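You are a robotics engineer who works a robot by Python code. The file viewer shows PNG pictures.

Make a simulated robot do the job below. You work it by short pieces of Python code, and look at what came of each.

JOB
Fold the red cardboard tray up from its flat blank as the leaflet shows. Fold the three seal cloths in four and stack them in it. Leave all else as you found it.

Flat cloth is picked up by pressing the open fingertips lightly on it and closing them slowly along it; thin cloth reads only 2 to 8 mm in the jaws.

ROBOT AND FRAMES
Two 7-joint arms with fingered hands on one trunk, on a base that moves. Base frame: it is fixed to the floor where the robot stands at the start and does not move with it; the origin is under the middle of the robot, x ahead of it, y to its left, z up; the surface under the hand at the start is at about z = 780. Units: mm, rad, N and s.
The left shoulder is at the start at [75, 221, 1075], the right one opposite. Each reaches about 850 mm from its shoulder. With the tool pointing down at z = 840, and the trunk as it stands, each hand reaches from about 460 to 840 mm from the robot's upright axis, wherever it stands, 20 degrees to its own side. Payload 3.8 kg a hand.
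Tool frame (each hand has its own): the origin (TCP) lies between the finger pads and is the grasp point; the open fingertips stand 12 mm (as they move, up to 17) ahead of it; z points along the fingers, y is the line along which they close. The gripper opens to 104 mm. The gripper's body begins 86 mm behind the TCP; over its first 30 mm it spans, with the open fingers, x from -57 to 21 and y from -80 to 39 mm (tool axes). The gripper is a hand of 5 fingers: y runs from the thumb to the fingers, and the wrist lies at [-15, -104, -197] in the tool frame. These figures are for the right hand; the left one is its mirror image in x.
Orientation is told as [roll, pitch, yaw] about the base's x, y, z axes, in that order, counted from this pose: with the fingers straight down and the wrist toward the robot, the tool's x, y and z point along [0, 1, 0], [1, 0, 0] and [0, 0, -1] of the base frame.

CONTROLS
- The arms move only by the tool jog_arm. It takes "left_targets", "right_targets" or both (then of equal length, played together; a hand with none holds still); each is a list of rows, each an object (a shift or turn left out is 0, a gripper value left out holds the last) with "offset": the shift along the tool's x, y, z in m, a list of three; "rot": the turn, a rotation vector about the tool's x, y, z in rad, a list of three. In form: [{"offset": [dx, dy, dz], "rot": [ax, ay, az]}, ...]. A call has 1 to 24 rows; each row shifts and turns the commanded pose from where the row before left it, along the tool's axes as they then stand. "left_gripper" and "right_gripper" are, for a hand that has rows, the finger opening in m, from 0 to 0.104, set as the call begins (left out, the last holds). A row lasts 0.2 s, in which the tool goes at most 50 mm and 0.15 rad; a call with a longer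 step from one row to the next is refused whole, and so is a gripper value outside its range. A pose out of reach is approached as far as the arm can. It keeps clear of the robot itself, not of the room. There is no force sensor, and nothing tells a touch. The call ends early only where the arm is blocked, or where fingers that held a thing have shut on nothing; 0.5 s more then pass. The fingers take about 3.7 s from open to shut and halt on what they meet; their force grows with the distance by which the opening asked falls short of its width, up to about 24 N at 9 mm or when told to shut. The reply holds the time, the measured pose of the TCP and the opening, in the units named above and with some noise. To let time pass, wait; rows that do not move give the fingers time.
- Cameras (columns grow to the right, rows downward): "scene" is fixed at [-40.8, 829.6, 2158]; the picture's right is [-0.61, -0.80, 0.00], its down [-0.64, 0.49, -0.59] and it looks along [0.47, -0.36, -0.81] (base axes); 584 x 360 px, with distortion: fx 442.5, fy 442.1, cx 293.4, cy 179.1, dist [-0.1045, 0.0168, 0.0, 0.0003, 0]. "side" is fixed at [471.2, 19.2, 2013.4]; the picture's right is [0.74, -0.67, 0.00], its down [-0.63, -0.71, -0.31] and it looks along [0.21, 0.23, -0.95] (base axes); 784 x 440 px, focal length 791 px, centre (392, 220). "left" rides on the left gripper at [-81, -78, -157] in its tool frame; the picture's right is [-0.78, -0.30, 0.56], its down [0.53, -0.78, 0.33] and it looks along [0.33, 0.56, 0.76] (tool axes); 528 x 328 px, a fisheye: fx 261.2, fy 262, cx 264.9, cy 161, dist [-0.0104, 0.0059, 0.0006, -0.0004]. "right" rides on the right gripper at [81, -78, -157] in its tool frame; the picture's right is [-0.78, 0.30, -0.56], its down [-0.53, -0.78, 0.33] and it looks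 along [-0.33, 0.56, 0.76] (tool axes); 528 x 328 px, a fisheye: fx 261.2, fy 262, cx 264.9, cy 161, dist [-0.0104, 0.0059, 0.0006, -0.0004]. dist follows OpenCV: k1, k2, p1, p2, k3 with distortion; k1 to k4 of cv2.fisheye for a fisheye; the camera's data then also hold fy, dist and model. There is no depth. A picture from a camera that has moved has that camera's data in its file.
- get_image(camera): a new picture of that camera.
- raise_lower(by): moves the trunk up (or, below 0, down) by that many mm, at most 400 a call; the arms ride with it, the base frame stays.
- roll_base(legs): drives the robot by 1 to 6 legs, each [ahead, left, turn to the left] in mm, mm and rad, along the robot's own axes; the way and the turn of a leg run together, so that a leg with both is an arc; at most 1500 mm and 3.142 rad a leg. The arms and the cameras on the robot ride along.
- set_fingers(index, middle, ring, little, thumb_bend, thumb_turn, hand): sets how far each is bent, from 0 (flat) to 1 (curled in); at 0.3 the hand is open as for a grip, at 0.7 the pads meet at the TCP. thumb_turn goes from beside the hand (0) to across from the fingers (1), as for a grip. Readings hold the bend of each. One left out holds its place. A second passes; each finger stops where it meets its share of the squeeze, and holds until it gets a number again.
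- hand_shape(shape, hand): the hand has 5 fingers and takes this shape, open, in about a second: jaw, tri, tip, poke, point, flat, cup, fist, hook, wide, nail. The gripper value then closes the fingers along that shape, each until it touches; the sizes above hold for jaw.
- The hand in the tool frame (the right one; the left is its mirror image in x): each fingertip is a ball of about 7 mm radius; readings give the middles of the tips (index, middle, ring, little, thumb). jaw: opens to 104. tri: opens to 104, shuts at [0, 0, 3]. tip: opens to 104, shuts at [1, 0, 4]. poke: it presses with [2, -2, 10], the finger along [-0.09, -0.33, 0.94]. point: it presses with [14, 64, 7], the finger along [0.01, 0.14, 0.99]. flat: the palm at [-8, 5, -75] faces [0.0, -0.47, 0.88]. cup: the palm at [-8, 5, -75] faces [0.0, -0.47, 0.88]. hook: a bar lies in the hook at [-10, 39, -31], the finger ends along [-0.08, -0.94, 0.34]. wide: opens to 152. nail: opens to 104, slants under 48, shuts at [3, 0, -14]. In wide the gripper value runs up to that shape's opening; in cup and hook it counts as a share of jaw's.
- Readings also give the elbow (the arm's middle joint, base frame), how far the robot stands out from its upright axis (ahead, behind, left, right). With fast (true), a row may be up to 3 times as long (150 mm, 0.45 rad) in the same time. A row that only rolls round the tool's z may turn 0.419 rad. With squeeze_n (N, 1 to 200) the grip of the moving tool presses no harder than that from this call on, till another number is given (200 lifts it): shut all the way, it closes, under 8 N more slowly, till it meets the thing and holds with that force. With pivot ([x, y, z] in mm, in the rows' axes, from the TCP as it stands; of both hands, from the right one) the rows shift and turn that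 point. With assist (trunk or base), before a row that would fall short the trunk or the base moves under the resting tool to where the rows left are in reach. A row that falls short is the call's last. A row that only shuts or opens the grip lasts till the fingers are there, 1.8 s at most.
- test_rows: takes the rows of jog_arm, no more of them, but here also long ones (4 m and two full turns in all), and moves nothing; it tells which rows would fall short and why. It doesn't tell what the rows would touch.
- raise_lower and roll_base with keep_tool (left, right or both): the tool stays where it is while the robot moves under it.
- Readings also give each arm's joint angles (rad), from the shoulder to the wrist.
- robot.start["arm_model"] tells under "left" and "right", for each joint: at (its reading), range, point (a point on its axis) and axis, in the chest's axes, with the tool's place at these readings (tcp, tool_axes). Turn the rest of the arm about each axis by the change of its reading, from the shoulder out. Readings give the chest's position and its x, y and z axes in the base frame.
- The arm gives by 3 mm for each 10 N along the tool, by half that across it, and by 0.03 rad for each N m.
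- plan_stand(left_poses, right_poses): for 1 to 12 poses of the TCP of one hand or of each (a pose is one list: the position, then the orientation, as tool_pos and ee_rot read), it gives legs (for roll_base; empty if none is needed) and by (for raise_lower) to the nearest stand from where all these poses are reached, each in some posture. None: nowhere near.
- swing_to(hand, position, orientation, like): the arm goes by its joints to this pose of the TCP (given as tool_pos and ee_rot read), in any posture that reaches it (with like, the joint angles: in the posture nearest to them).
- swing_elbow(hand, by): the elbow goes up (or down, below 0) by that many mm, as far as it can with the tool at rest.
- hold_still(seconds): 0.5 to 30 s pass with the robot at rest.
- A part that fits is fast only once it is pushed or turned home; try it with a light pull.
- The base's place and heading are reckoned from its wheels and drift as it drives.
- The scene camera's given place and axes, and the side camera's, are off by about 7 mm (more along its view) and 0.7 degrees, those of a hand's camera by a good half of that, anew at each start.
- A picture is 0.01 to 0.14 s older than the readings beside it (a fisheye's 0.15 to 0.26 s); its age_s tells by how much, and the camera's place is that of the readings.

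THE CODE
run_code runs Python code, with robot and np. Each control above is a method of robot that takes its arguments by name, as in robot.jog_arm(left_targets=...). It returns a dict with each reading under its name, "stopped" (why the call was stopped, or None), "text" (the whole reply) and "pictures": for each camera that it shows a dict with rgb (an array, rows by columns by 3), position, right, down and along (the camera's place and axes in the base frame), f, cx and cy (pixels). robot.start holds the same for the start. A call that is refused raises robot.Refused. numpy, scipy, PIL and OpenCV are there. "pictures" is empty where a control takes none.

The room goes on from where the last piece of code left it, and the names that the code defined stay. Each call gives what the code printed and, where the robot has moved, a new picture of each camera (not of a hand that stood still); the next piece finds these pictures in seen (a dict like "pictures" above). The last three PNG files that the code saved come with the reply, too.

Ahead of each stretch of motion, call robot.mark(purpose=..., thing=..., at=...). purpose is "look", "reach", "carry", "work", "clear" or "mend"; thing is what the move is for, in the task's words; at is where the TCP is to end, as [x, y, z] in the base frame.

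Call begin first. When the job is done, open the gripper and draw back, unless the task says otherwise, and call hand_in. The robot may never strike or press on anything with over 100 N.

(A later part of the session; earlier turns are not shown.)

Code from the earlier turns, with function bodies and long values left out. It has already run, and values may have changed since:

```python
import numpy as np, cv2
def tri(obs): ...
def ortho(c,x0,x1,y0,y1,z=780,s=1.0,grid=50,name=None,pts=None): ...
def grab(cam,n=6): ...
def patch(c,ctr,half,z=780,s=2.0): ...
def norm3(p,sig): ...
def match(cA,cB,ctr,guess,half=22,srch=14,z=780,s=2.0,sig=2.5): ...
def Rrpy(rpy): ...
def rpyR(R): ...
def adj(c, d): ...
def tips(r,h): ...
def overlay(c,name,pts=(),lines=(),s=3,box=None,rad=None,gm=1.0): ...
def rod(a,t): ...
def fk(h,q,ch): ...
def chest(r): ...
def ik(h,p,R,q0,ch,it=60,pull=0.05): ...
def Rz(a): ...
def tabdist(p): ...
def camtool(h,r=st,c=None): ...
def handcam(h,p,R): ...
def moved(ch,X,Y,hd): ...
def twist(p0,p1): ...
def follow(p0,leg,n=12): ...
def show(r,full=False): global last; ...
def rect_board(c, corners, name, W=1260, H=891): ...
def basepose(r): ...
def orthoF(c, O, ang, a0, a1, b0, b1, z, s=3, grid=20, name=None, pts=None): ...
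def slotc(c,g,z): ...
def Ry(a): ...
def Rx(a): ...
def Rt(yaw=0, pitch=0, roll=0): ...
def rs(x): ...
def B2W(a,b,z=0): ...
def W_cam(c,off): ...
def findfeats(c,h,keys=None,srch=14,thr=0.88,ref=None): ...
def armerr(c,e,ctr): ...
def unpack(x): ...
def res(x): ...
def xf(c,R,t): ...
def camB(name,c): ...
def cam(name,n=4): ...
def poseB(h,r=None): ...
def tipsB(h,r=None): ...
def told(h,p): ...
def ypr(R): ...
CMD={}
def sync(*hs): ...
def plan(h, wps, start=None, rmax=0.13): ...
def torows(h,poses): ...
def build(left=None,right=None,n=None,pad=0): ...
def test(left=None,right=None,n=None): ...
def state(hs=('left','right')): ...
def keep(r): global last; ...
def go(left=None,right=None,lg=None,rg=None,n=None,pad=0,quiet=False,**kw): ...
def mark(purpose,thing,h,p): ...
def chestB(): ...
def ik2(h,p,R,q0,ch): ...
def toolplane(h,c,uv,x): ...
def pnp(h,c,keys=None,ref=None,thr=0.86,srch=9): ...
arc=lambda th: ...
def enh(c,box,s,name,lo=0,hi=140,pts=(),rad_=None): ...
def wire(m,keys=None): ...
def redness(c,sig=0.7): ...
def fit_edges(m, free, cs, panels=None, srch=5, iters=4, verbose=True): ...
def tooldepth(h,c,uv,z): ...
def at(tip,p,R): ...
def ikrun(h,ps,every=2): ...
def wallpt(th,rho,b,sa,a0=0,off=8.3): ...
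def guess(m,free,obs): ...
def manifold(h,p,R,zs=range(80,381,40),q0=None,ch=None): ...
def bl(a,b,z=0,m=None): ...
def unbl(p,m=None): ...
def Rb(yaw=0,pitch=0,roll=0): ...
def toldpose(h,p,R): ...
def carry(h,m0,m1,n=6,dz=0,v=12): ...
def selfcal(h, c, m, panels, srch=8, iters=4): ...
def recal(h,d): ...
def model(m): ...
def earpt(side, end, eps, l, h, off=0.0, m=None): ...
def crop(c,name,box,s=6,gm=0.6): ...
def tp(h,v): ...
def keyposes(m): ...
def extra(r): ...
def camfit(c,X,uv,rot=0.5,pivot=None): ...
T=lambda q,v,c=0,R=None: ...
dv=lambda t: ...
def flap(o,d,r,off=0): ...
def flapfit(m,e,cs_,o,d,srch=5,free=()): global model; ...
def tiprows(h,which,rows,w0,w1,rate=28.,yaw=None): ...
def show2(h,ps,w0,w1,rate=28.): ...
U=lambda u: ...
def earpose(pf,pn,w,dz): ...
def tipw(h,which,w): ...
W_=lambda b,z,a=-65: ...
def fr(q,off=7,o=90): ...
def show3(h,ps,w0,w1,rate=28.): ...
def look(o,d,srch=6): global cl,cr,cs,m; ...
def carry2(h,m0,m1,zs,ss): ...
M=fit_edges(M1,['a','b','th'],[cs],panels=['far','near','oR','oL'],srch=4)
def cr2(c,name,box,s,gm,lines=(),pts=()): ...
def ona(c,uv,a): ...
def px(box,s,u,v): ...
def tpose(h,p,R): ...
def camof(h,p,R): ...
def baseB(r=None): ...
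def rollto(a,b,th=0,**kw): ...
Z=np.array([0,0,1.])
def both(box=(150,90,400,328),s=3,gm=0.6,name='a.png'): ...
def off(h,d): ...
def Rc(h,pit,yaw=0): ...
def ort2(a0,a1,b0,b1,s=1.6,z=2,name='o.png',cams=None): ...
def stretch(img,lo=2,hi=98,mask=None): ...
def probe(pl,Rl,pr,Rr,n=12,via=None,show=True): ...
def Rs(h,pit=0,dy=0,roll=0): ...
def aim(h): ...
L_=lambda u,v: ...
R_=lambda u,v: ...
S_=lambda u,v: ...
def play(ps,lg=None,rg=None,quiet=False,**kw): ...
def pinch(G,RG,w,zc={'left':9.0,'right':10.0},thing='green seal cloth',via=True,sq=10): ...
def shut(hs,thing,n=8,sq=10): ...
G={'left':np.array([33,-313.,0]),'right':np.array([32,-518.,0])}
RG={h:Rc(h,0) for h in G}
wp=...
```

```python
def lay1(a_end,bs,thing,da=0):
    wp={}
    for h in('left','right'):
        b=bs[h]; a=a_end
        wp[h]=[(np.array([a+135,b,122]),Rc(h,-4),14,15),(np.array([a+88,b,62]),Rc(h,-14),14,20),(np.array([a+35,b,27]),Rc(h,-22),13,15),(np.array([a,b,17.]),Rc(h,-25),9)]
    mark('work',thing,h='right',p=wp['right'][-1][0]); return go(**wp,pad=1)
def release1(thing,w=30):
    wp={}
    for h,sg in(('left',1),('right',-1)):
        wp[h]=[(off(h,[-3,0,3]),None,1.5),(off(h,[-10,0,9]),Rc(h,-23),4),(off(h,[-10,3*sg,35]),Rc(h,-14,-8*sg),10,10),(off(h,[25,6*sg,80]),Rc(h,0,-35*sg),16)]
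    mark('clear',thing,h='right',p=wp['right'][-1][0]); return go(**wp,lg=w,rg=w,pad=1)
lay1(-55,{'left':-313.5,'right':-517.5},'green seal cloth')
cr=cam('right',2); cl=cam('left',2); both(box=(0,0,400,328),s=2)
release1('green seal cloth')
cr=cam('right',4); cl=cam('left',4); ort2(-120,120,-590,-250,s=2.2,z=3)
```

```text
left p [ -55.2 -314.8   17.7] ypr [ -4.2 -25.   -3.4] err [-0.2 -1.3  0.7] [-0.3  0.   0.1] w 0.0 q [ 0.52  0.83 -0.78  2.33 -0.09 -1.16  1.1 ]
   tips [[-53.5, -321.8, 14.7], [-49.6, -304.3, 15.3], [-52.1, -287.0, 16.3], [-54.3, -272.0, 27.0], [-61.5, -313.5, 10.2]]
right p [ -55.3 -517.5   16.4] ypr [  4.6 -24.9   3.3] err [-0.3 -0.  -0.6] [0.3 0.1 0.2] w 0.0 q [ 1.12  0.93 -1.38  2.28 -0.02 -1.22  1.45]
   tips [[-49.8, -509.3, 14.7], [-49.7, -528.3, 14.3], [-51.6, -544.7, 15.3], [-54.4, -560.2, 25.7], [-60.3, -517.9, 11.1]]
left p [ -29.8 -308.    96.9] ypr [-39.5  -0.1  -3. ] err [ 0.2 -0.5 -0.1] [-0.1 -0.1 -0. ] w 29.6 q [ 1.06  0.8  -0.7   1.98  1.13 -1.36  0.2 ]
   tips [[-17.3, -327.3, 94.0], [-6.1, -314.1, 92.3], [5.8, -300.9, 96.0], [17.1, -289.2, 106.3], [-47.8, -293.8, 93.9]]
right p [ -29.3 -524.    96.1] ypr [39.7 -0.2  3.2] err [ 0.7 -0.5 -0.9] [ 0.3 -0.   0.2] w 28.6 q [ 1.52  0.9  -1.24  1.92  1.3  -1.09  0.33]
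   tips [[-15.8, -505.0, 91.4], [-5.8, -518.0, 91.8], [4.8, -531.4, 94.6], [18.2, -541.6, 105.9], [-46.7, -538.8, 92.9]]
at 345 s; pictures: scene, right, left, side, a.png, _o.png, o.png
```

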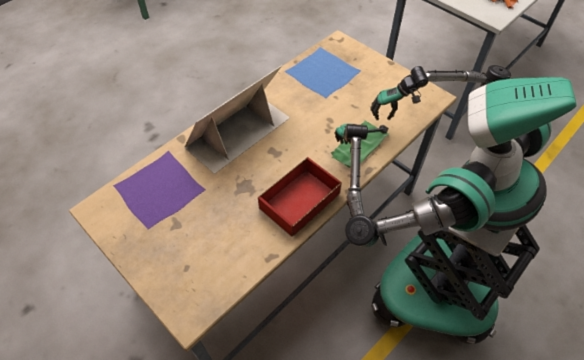

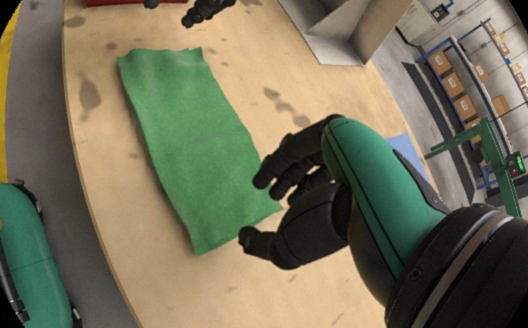

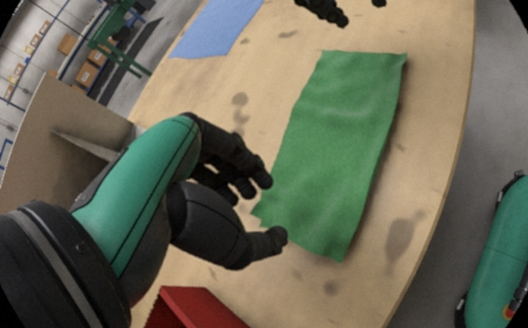

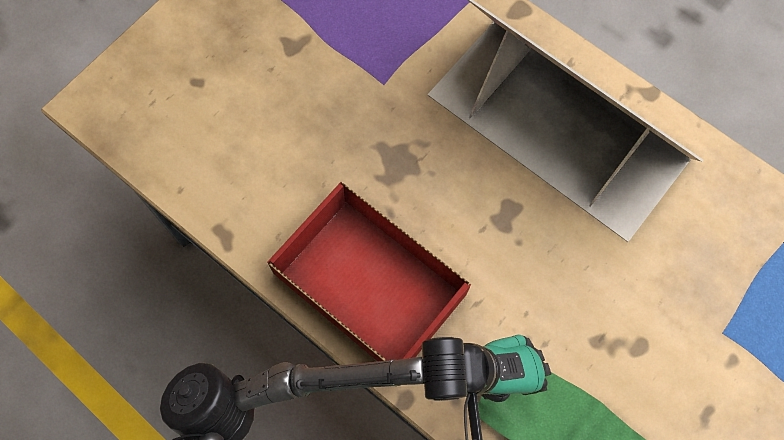

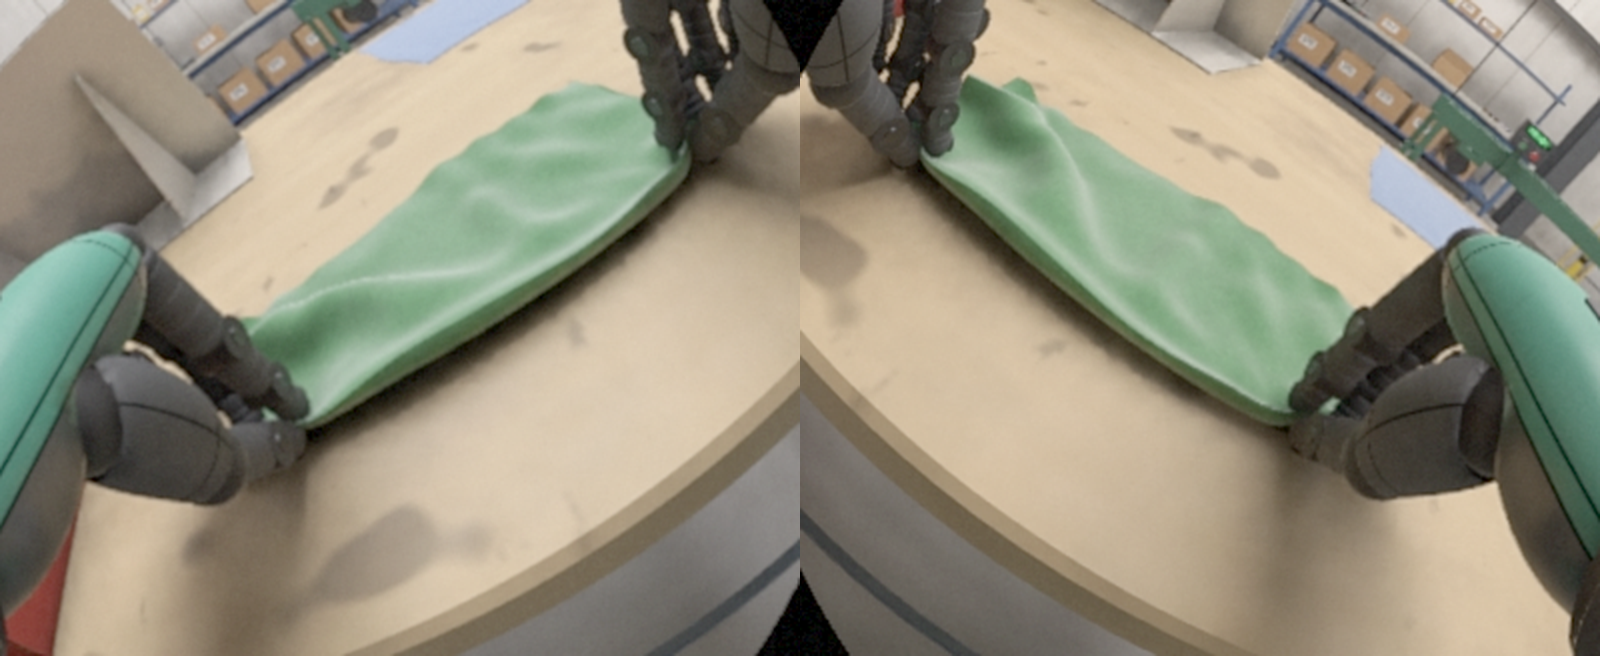

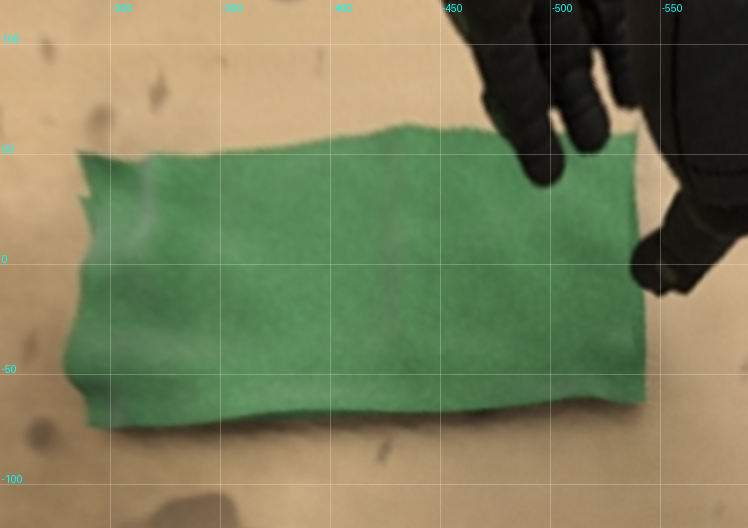

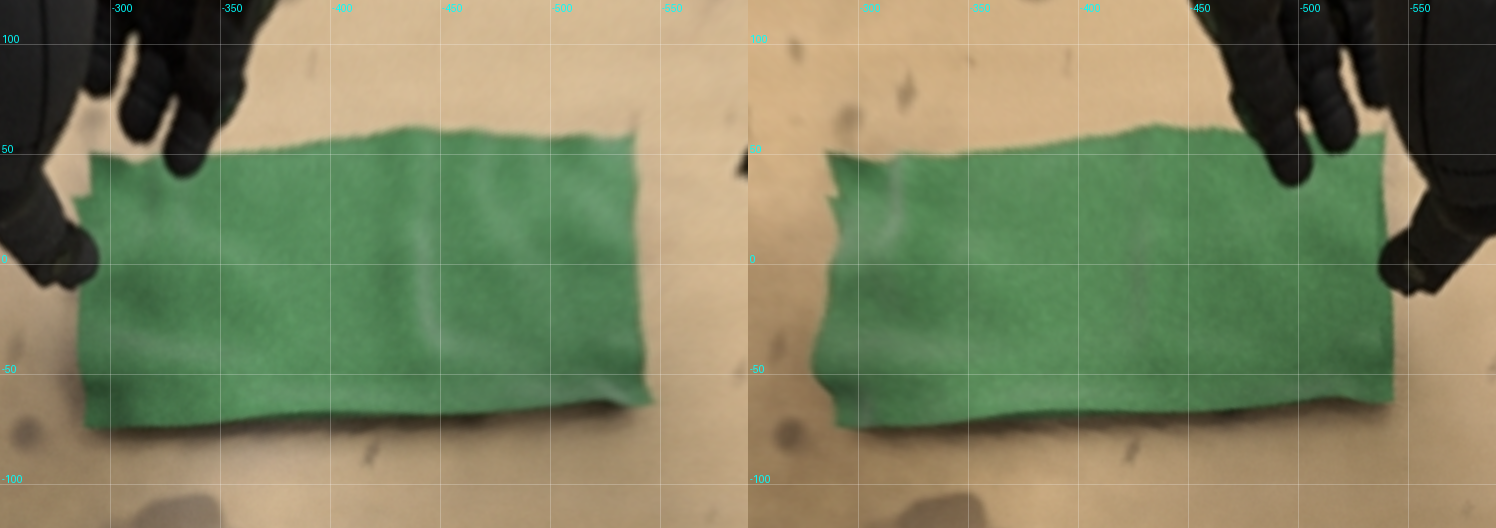

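```python
G={'left':np.array([26,-420.,0]),'right':np.array([-62,-422.,0])}; RG={'left':Rt(-89),'right':Rt(91)}
wp={'left':[(np.array([30,-345,80.]),Rt(-84),16,25),(G['left']+[2,0,42],RG['left'],14)],'right':[(np.array([-66,-497,80.]),Rt(85),16,25),(G['right']+[-2,0,42],RG['right'],14)]}
test(**wp)
mark('reach','green seal cloth',h='right',p=G['right']+11*Z)
go(**wp,pad=1)
cr=cam('right',4); cl=cam('left',4); cs=cam('side',4); csc=cam('scene',6); both(box=(60,0,420,328),s=2.2); crop(csc,'sc.png',(300,70,420,190),8,0.7)
```

```text
13 rows: every row is in reach
left fingertips at the last pose, as now bent (base frame): [[787.0, -145.0, 817.0], [804.0, -142.0, 817.0], [821.0, -140.0, 821.0], [835.0, -138.0, 833.0], [784.0, -100.0, 818.0]]
right fingertips at the last pose, as now bent (base frame): [[695.0, -111.0, 820.0], [712.0, -109.0, 820.0], [728.0, -106.0, 824.0], [742.0, -100.0, 836.0], [710.0, -155.0, 821.0]]
left p [  28.5 -421.    41.8] ypr [-89.   -0.1  -0.1] err [ 0.5 -1.  -0.2] [-0.1  0.1 -0. ] w 29.6 q [ 1.28  0.3  -0.86  1.22  1.4  -1.42 -0.87]
   tips [[22.1, -443.1, 38.6], [39.5, -443.0, 37.7], [57.0, -443.5, 42.3], [72.8, -444.5, 53.4], [27.8, -398.1, 38.8]]
right p [ -63.4 -422.2   41.4] ypr [91.  -0.2  0.3] err [ 0.6 -0.2 -0.6] [ 0.2  0.3 -0. ] w 28.6 q [ 1.44  0.57 -1.27  1.63  1.66 -1.16 -0.65]
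   tips [[-69.5, -399.6, 36.4], [-53.2, -400.0, 37.7], [-36.3, -400.1, 41.3], [-20.5, -396.1, 53.4], [-62.5, -444.9, 38.2]]
at 349 s; pictures: scene, right, left, side, a.png, sc.png
```

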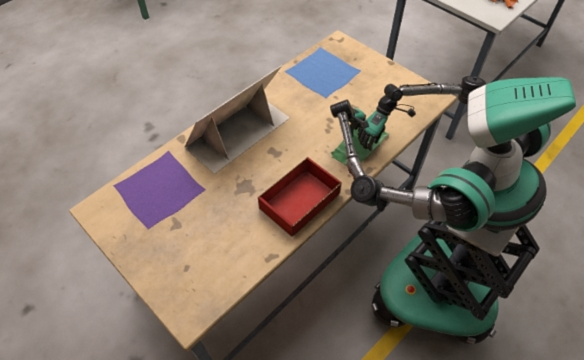

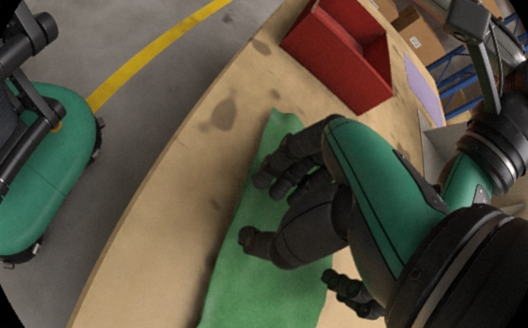

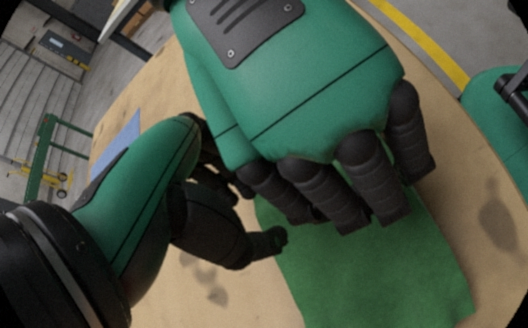

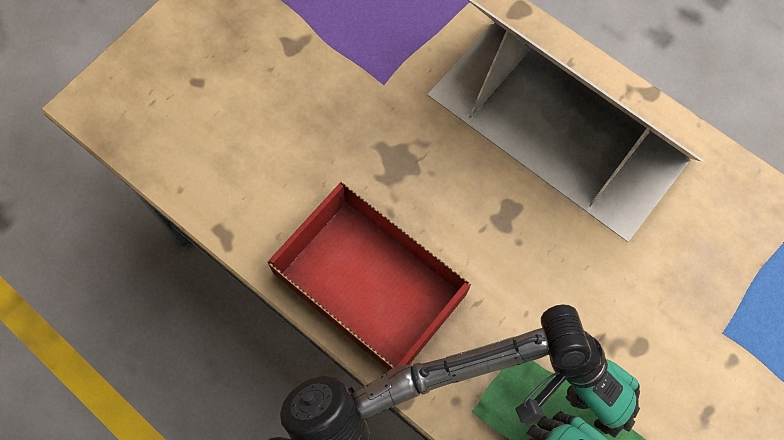

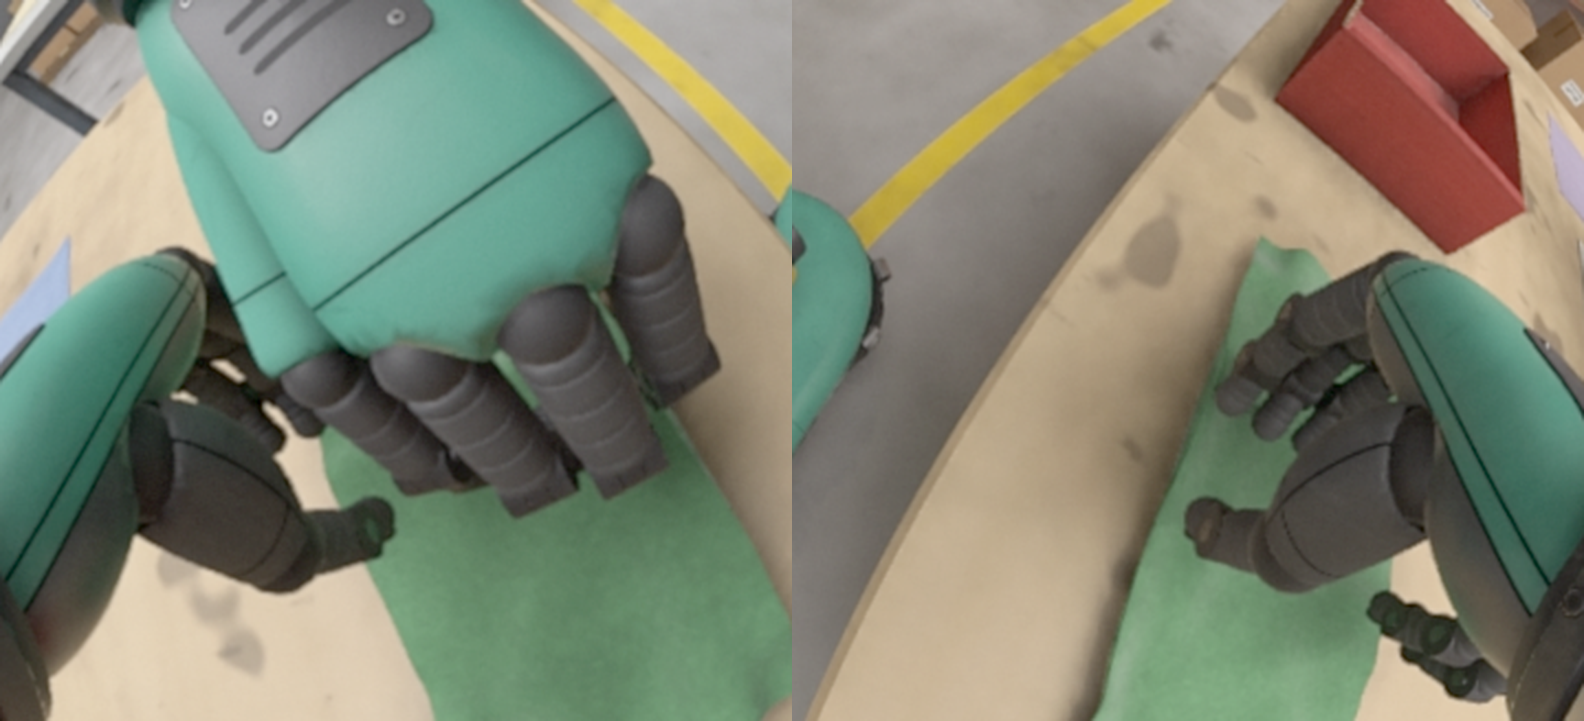

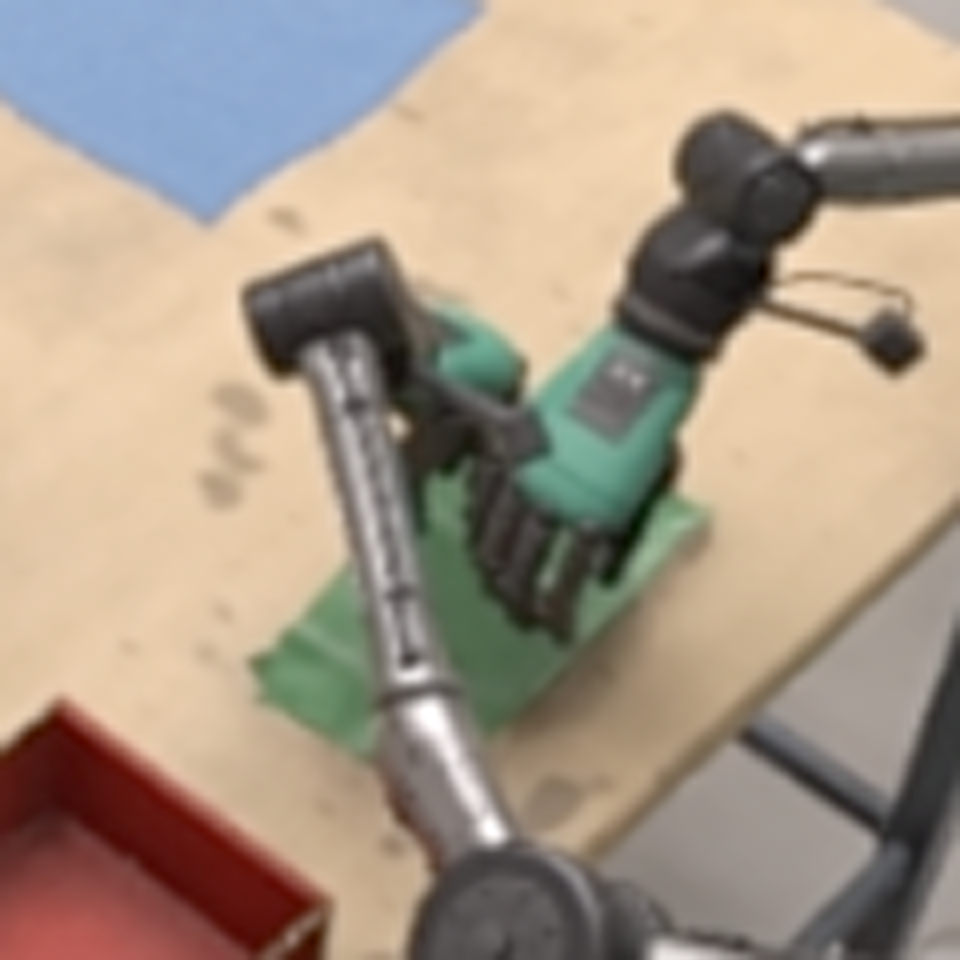

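```python
G={'left':np.array([27.5,-419.5,0]),'right':np.array([-61,-422.,0])}
pinch(G,RG,None,zc={'left':9.0,'right':10.0},via=False)
cr=cam('right',3); cl=cam('left',3); both(box=(130,90,400,328),s=2.8,name='a0.png')
shut(['left','right'],'green seal cloth')
cr=cam('right',3); cl=cam('left',3); cs=cam('side',4); both(box=(130,90,400,328),s=2.8,name='a1.png'); crop(cs,'s.png',(450,330,680,440),5,0.7)
```

```text
left p [  27.8 -420.8   11.8] ypr [-89.   -0.4   0.1] err [ 0.3 -1.3  2.8] [-0.4 -0.1 -0. ] w 28.9 q [ 1.24  0.29 -0.87  1.2   1.38 -1.38 -0.92]
   tips [[21.6, -441.7, 7.7], [39.5, -441.8, 8.2], [56.3, -443.3, 12.5], [72.0, -444.2, 23.7], [27.1, -397.9, 8.6]]
right p [ -61.3 -421.1   13.2] ypr [91.  -0.3  0.2] err [-0.3  0.9  3.2] [ 0.3  0.2 -0. ] w 28.6 q [ 1.42  0.56 -1.31  1.59  1.65 -1.11 -0.7 ]
   tips [[-67.7, -399.2, 9.6], [-51.1, -398.9, 9.5], [-34.1, -399.1, 13.2], [-18.4, -395.1, 25.3], [-60.4, -443.9, 10.0]]
left p [  27.2 -421.3   12.7] ypr [-89.   -0.3   0.1] err [-0.3 -1.8  3.7] [-0.3 -0.1 -0. ] w 0.0 q [ 1.24  0.29 -0.87  1.2   1.38 -1.38 -0.91]
   tips [[20.2, -426.4, 7.6], [38.0, -424.3, 8.7], [55.5, -419.8, 12.9], [69.8, -421.8, 24.4], [26.1, -412.0, 7.5]]
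right p [ -60.9 -421.1   13.2] ypr [91.1 -0.3  0. ] err [0.1 0.9 3.2] [0.3 0.  0.1] w 0.0 q [ 1.42  0.56 -1.31  1.59  1.65 -1.1  -0.7 ]
   tips [[-68.5, -416.7, 9.3], [-50.1, -416.2, 9.0], [-33.1, -419.5, 13.1], [-18.0, -418.5, 25.2], [-59.5, -430.1, 10.5]]
at 353 s; pictures: scene, right, left, side, a0.png, a1.png, s.png
```

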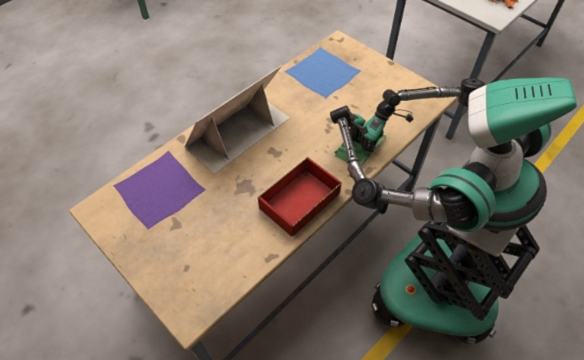

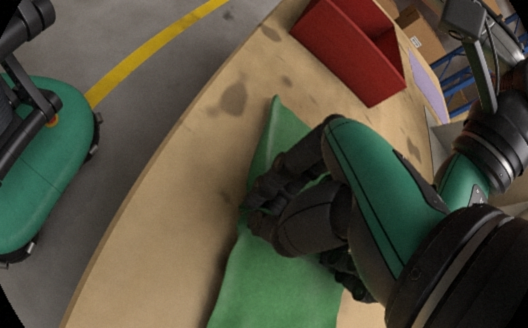

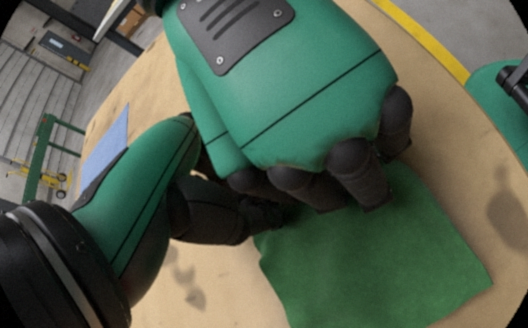

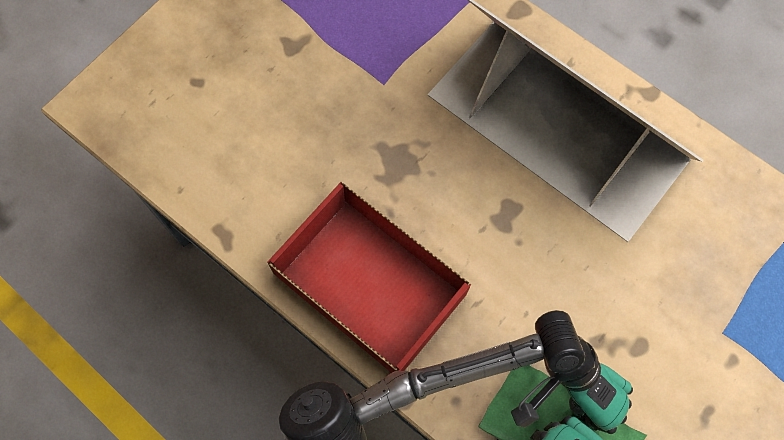

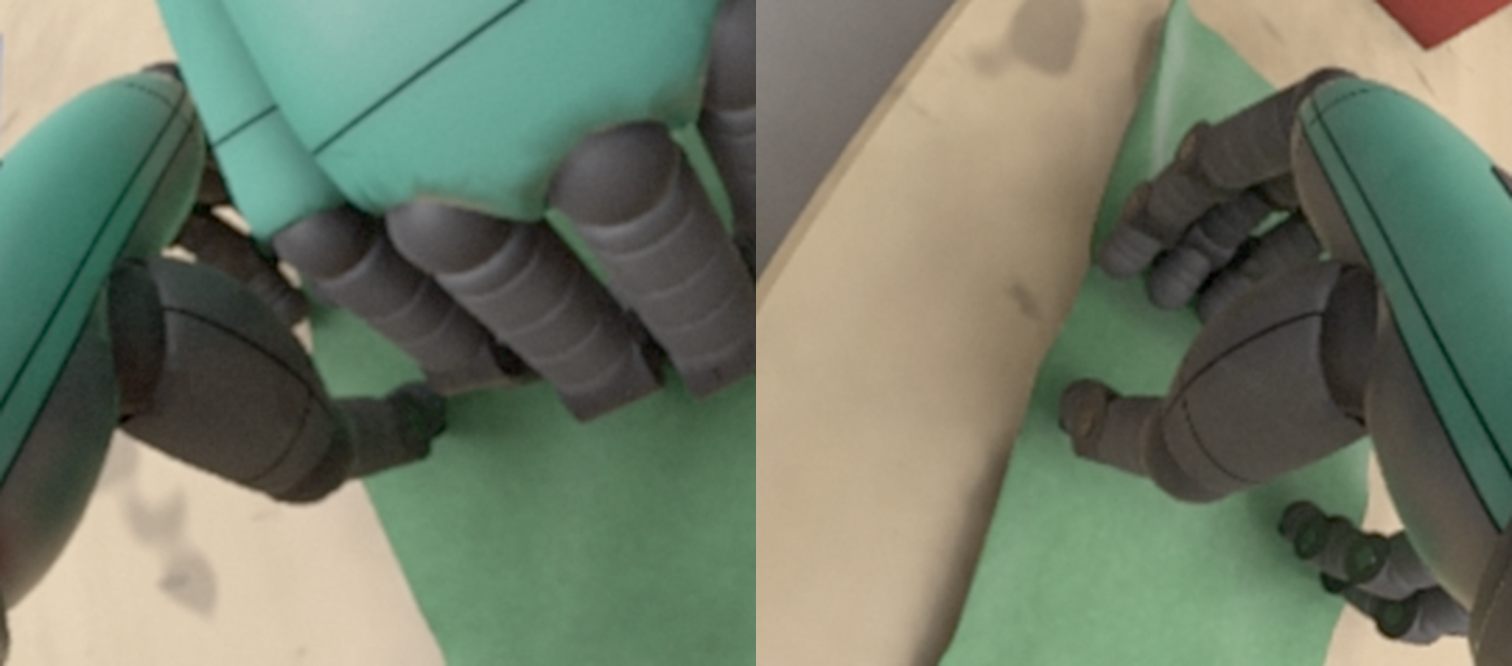

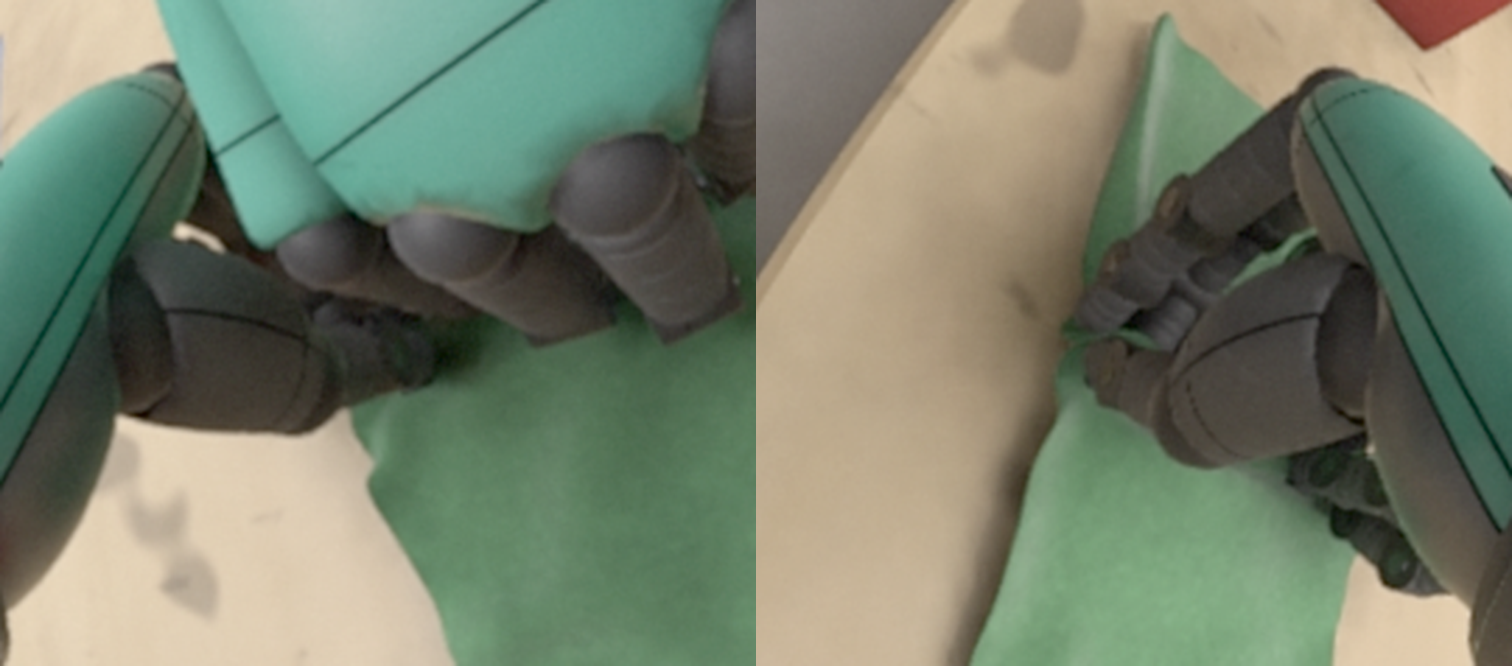

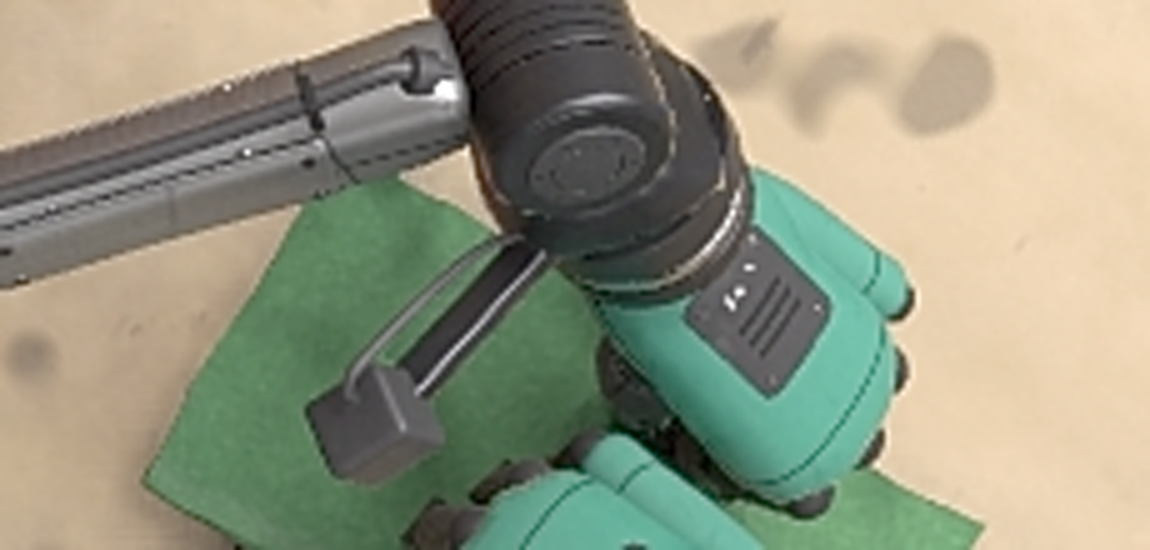

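```python
import inspect
state()
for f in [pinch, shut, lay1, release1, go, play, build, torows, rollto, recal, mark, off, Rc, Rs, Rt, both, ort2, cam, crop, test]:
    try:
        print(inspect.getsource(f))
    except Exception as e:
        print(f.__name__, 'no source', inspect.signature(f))
```

```text
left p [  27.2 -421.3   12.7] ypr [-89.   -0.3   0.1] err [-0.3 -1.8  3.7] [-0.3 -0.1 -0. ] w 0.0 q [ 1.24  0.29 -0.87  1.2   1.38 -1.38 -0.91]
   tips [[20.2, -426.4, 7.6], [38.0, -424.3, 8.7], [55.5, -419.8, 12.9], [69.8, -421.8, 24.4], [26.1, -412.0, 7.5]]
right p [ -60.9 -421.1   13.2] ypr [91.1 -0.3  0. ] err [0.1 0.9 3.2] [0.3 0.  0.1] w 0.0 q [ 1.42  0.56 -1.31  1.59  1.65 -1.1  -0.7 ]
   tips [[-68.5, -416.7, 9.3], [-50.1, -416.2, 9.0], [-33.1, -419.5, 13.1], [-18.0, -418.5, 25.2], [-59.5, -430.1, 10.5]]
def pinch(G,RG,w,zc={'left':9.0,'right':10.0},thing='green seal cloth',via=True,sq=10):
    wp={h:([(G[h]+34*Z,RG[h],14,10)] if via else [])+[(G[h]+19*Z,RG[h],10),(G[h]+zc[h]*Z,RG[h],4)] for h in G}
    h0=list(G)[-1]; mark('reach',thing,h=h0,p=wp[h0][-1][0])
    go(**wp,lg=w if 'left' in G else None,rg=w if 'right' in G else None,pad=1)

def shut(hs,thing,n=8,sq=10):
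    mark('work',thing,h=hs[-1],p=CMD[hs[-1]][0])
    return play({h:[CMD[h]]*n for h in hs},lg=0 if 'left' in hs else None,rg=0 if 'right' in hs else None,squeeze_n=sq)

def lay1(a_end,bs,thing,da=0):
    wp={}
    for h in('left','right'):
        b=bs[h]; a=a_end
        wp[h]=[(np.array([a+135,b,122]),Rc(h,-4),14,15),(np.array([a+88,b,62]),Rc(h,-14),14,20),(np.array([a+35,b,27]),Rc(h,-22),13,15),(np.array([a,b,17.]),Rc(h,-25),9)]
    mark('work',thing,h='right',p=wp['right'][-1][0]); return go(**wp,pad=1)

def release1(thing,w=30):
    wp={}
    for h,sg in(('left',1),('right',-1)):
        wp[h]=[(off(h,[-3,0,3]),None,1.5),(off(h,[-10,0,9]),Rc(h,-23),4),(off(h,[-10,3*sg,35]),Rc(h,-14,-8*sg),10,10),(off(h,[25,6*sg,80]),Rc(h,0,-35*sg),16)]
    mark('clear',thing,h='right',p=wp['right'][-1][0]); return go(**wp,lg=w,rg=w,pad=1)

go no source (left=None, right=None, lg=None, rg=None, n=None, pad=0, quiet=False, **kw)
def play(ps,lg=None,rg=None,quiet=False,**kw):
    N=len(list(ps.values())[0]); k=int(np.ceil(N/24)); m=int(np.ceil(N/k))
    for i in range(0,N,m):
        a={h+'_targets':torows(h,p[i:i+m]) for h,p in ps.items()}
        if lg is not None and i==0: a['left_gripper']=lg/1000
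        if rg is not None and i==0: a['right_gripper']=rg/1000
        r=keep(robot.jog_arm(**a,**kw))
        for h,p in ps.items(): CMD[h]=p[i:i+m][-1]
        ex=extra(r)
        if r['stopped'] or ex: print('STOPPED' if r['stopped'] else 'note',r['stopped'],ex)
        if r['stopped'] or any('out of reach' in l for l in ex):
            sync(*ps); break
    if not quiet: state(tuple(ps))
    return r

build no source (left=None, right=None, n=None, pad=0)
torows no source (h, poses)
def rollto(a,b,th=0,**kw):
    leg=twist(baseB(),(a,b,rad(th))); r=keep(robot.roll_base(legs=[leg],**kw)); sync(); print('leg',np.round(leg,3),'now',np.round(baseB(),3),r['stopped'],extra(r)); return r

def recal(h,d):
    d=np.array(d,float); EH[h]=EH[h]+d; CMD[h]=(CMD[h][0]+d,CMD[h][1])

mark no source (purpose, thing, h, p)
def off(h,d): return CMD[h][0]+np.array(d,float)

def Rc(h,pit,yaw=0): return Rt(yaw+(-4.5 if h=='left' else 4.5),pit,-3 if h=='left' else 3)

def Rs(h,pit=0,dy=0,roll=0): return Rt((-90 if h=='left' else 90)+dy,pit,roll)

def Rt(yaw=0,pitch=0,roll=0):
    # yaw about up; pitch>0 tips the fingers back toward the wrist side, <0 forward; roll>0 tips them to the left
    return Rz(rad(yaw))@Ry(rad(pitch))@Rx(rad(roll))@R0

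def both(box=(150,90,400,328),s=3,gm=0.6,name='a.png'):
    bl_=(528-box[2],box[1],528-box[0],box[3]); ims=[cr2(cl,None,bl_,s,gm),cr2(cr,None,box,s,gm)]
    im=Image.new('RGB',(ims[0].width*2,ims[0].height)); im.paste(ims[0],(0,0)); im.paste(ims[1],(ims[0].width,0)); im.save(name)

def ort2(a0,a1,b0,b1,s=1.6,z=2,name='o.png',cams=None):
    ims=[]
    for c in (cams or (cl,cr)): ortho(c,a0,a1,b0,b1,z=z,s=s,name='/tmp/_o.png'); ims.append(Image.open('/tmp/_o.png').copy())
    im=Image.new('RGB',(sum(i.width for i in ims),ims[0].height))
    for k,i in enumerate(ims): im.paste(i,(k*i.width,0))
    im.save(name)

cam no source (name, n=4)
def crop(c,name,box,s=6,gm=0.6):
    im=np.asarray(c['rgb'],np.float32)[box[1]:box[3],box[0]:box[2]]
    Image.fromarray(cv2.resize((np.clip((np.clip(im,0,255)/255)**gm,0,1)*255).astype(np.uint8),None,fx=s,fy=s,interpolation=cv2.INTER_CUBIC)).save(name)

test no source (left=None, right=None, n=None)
at 353 s; pictures: none, as the robot has not moved
```

```python
cl=cam('left'); cr=cam('right'); cs=cam('side'); csc=cam('scene')
both(box=(100,60,528,328),s=2,name='a.png')
crop(cs,'b.png',(200,100,700,440),s=2,gm=0.8)
crop(csc,'c.png',(100,0,584,360),s=2,gm=0.8)
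print(baseB(), M)
```

```text
[-5.64378822e+02 -4.29749213e+02 -4.99493940e-04] {'a': -20.251079632174108, 'b': -44.307449981695164, 'th': -1.1062860238792784, 'far': 86.24690067515813, 'near': 86.0, 'tilt': 0, 'eLf': 90, 'eRf': 90, 'eRn': 90, 'eLn': 90, 'oL': 90, 'sL': 90, 'iL': 90, 'oR': 90, 'sR': 90, 'iR': 90}
at 353 s; pictures: a.png, b.png, c.png
```

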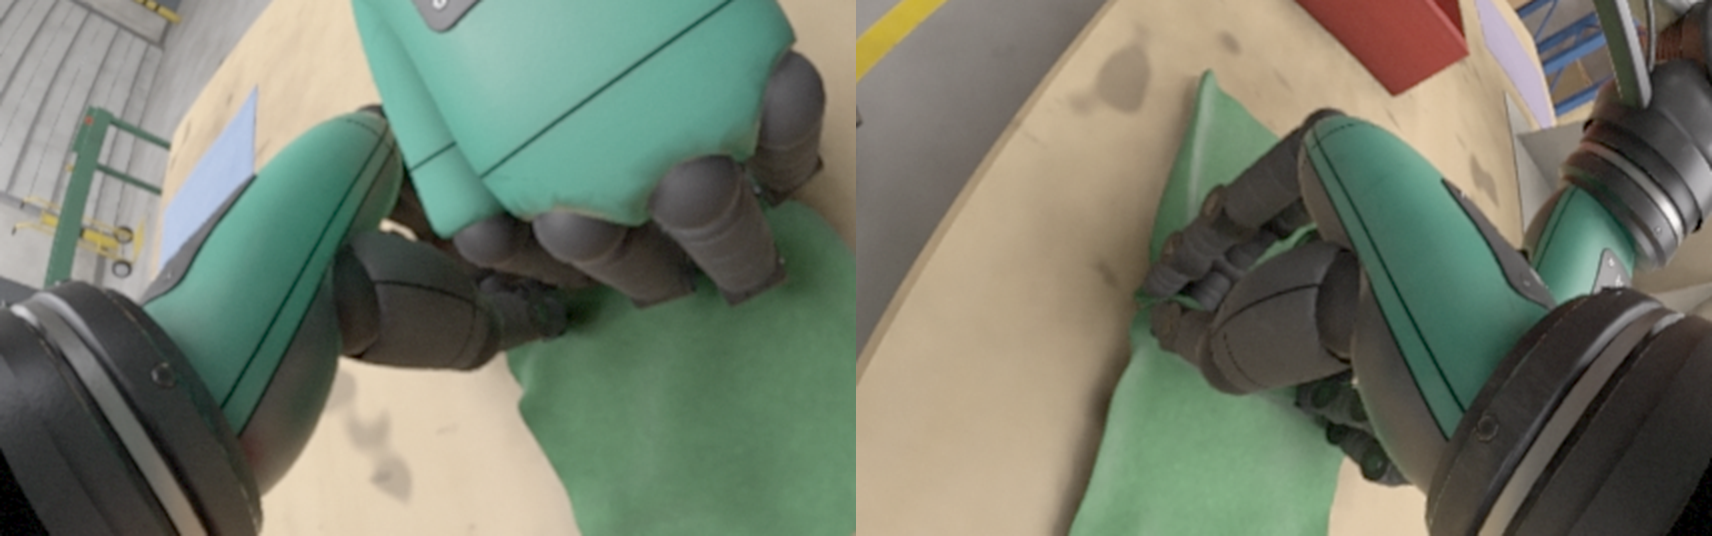

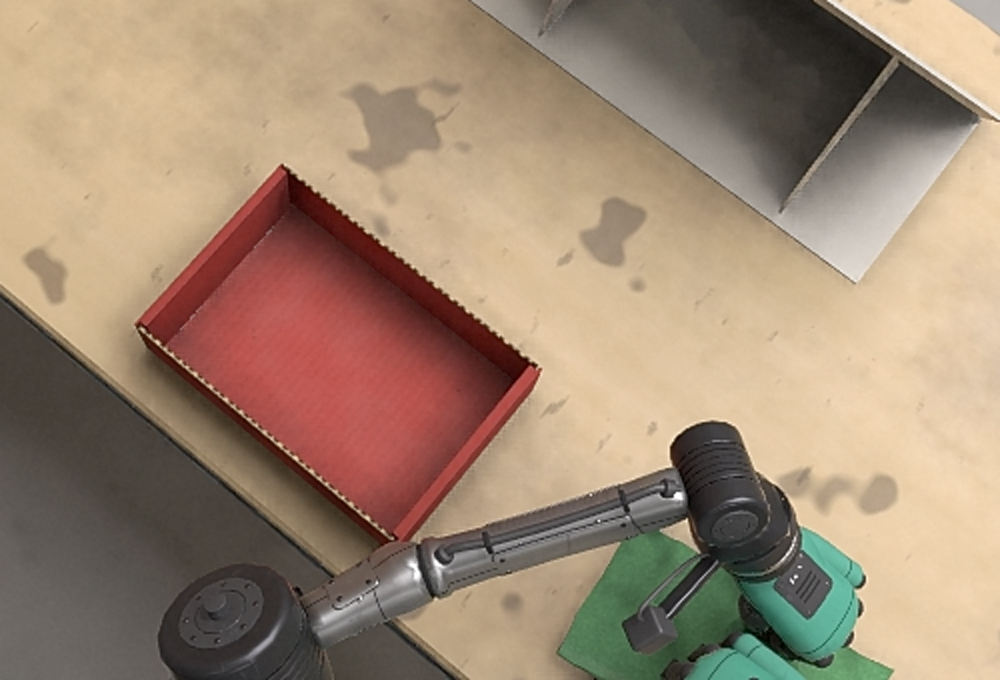

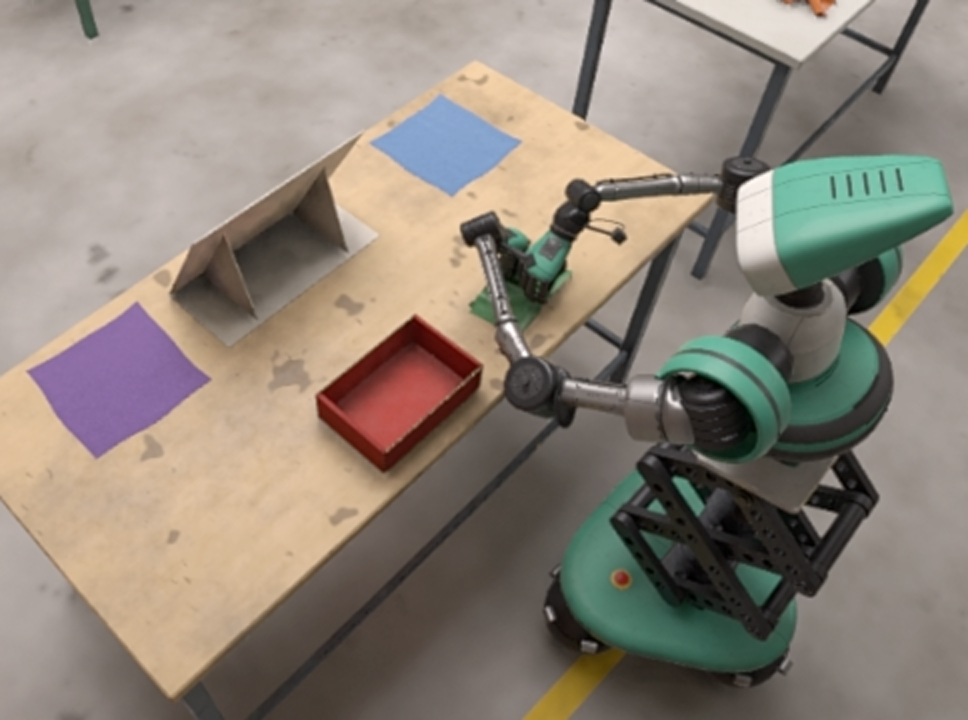

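```python
mark('carry','green seal cloth',h='right',p=off('right',[0,0,60]))
go(left=[(off('left',[0,0,18]),None,6),(off('left',[0,0,61]),None,11)],right=[(off('right',[0,0,17]),None,6),(off('right',[0,0,60]),None,11)],pad=1)
cl=cam('left'); cr=cam('right'); cs=cam('side'); csc=cam('scene')
both(box=(100,60,528,328),s=2,name='a.png')
crop(cs,'b.png',(420,280,700,440),s=4,gm=0.8)
crop(csc,'c.png',(300,90,430,200),s=8,gm=0.8)
```

```text
left p [  28.  -420.    70.3] ypr [-89.   -0.1   0. ] err [ 0.5 -0.5  0.3] [-0.1 -0.  -0. ] w 0.0 q [ 1.33  0.3  -0.86  1.24  1.42 -1.46 -0.83]
   tips [[21.0, -425.1, 65.2], [38.9, -423.0, 66.3], [56.4, -418.5, 70.5], [70.6, -420.5, 82.0], [26.9, -410.7, 65.2]]
right p [ -60. -422.   70.] ypr [91.  -0.2  0.3] err [1. 0. 0.] [ 0.2  0.3 -0. ] w 0.0 q [ 1.49  0.56 -1.24  1.62  1.69 -1.2  -0.63]
   tips [[-67.6, -417.6, 66.1], [-49.1, -416.4, 67.5], [-32.2, -420.4, 69.8], [-17.1, -419.4, 81.8], [-57.7, -430.1, 68.3]]
at 356 s; pictures: scene, right, left, side, a.png, b.png, c.png
```

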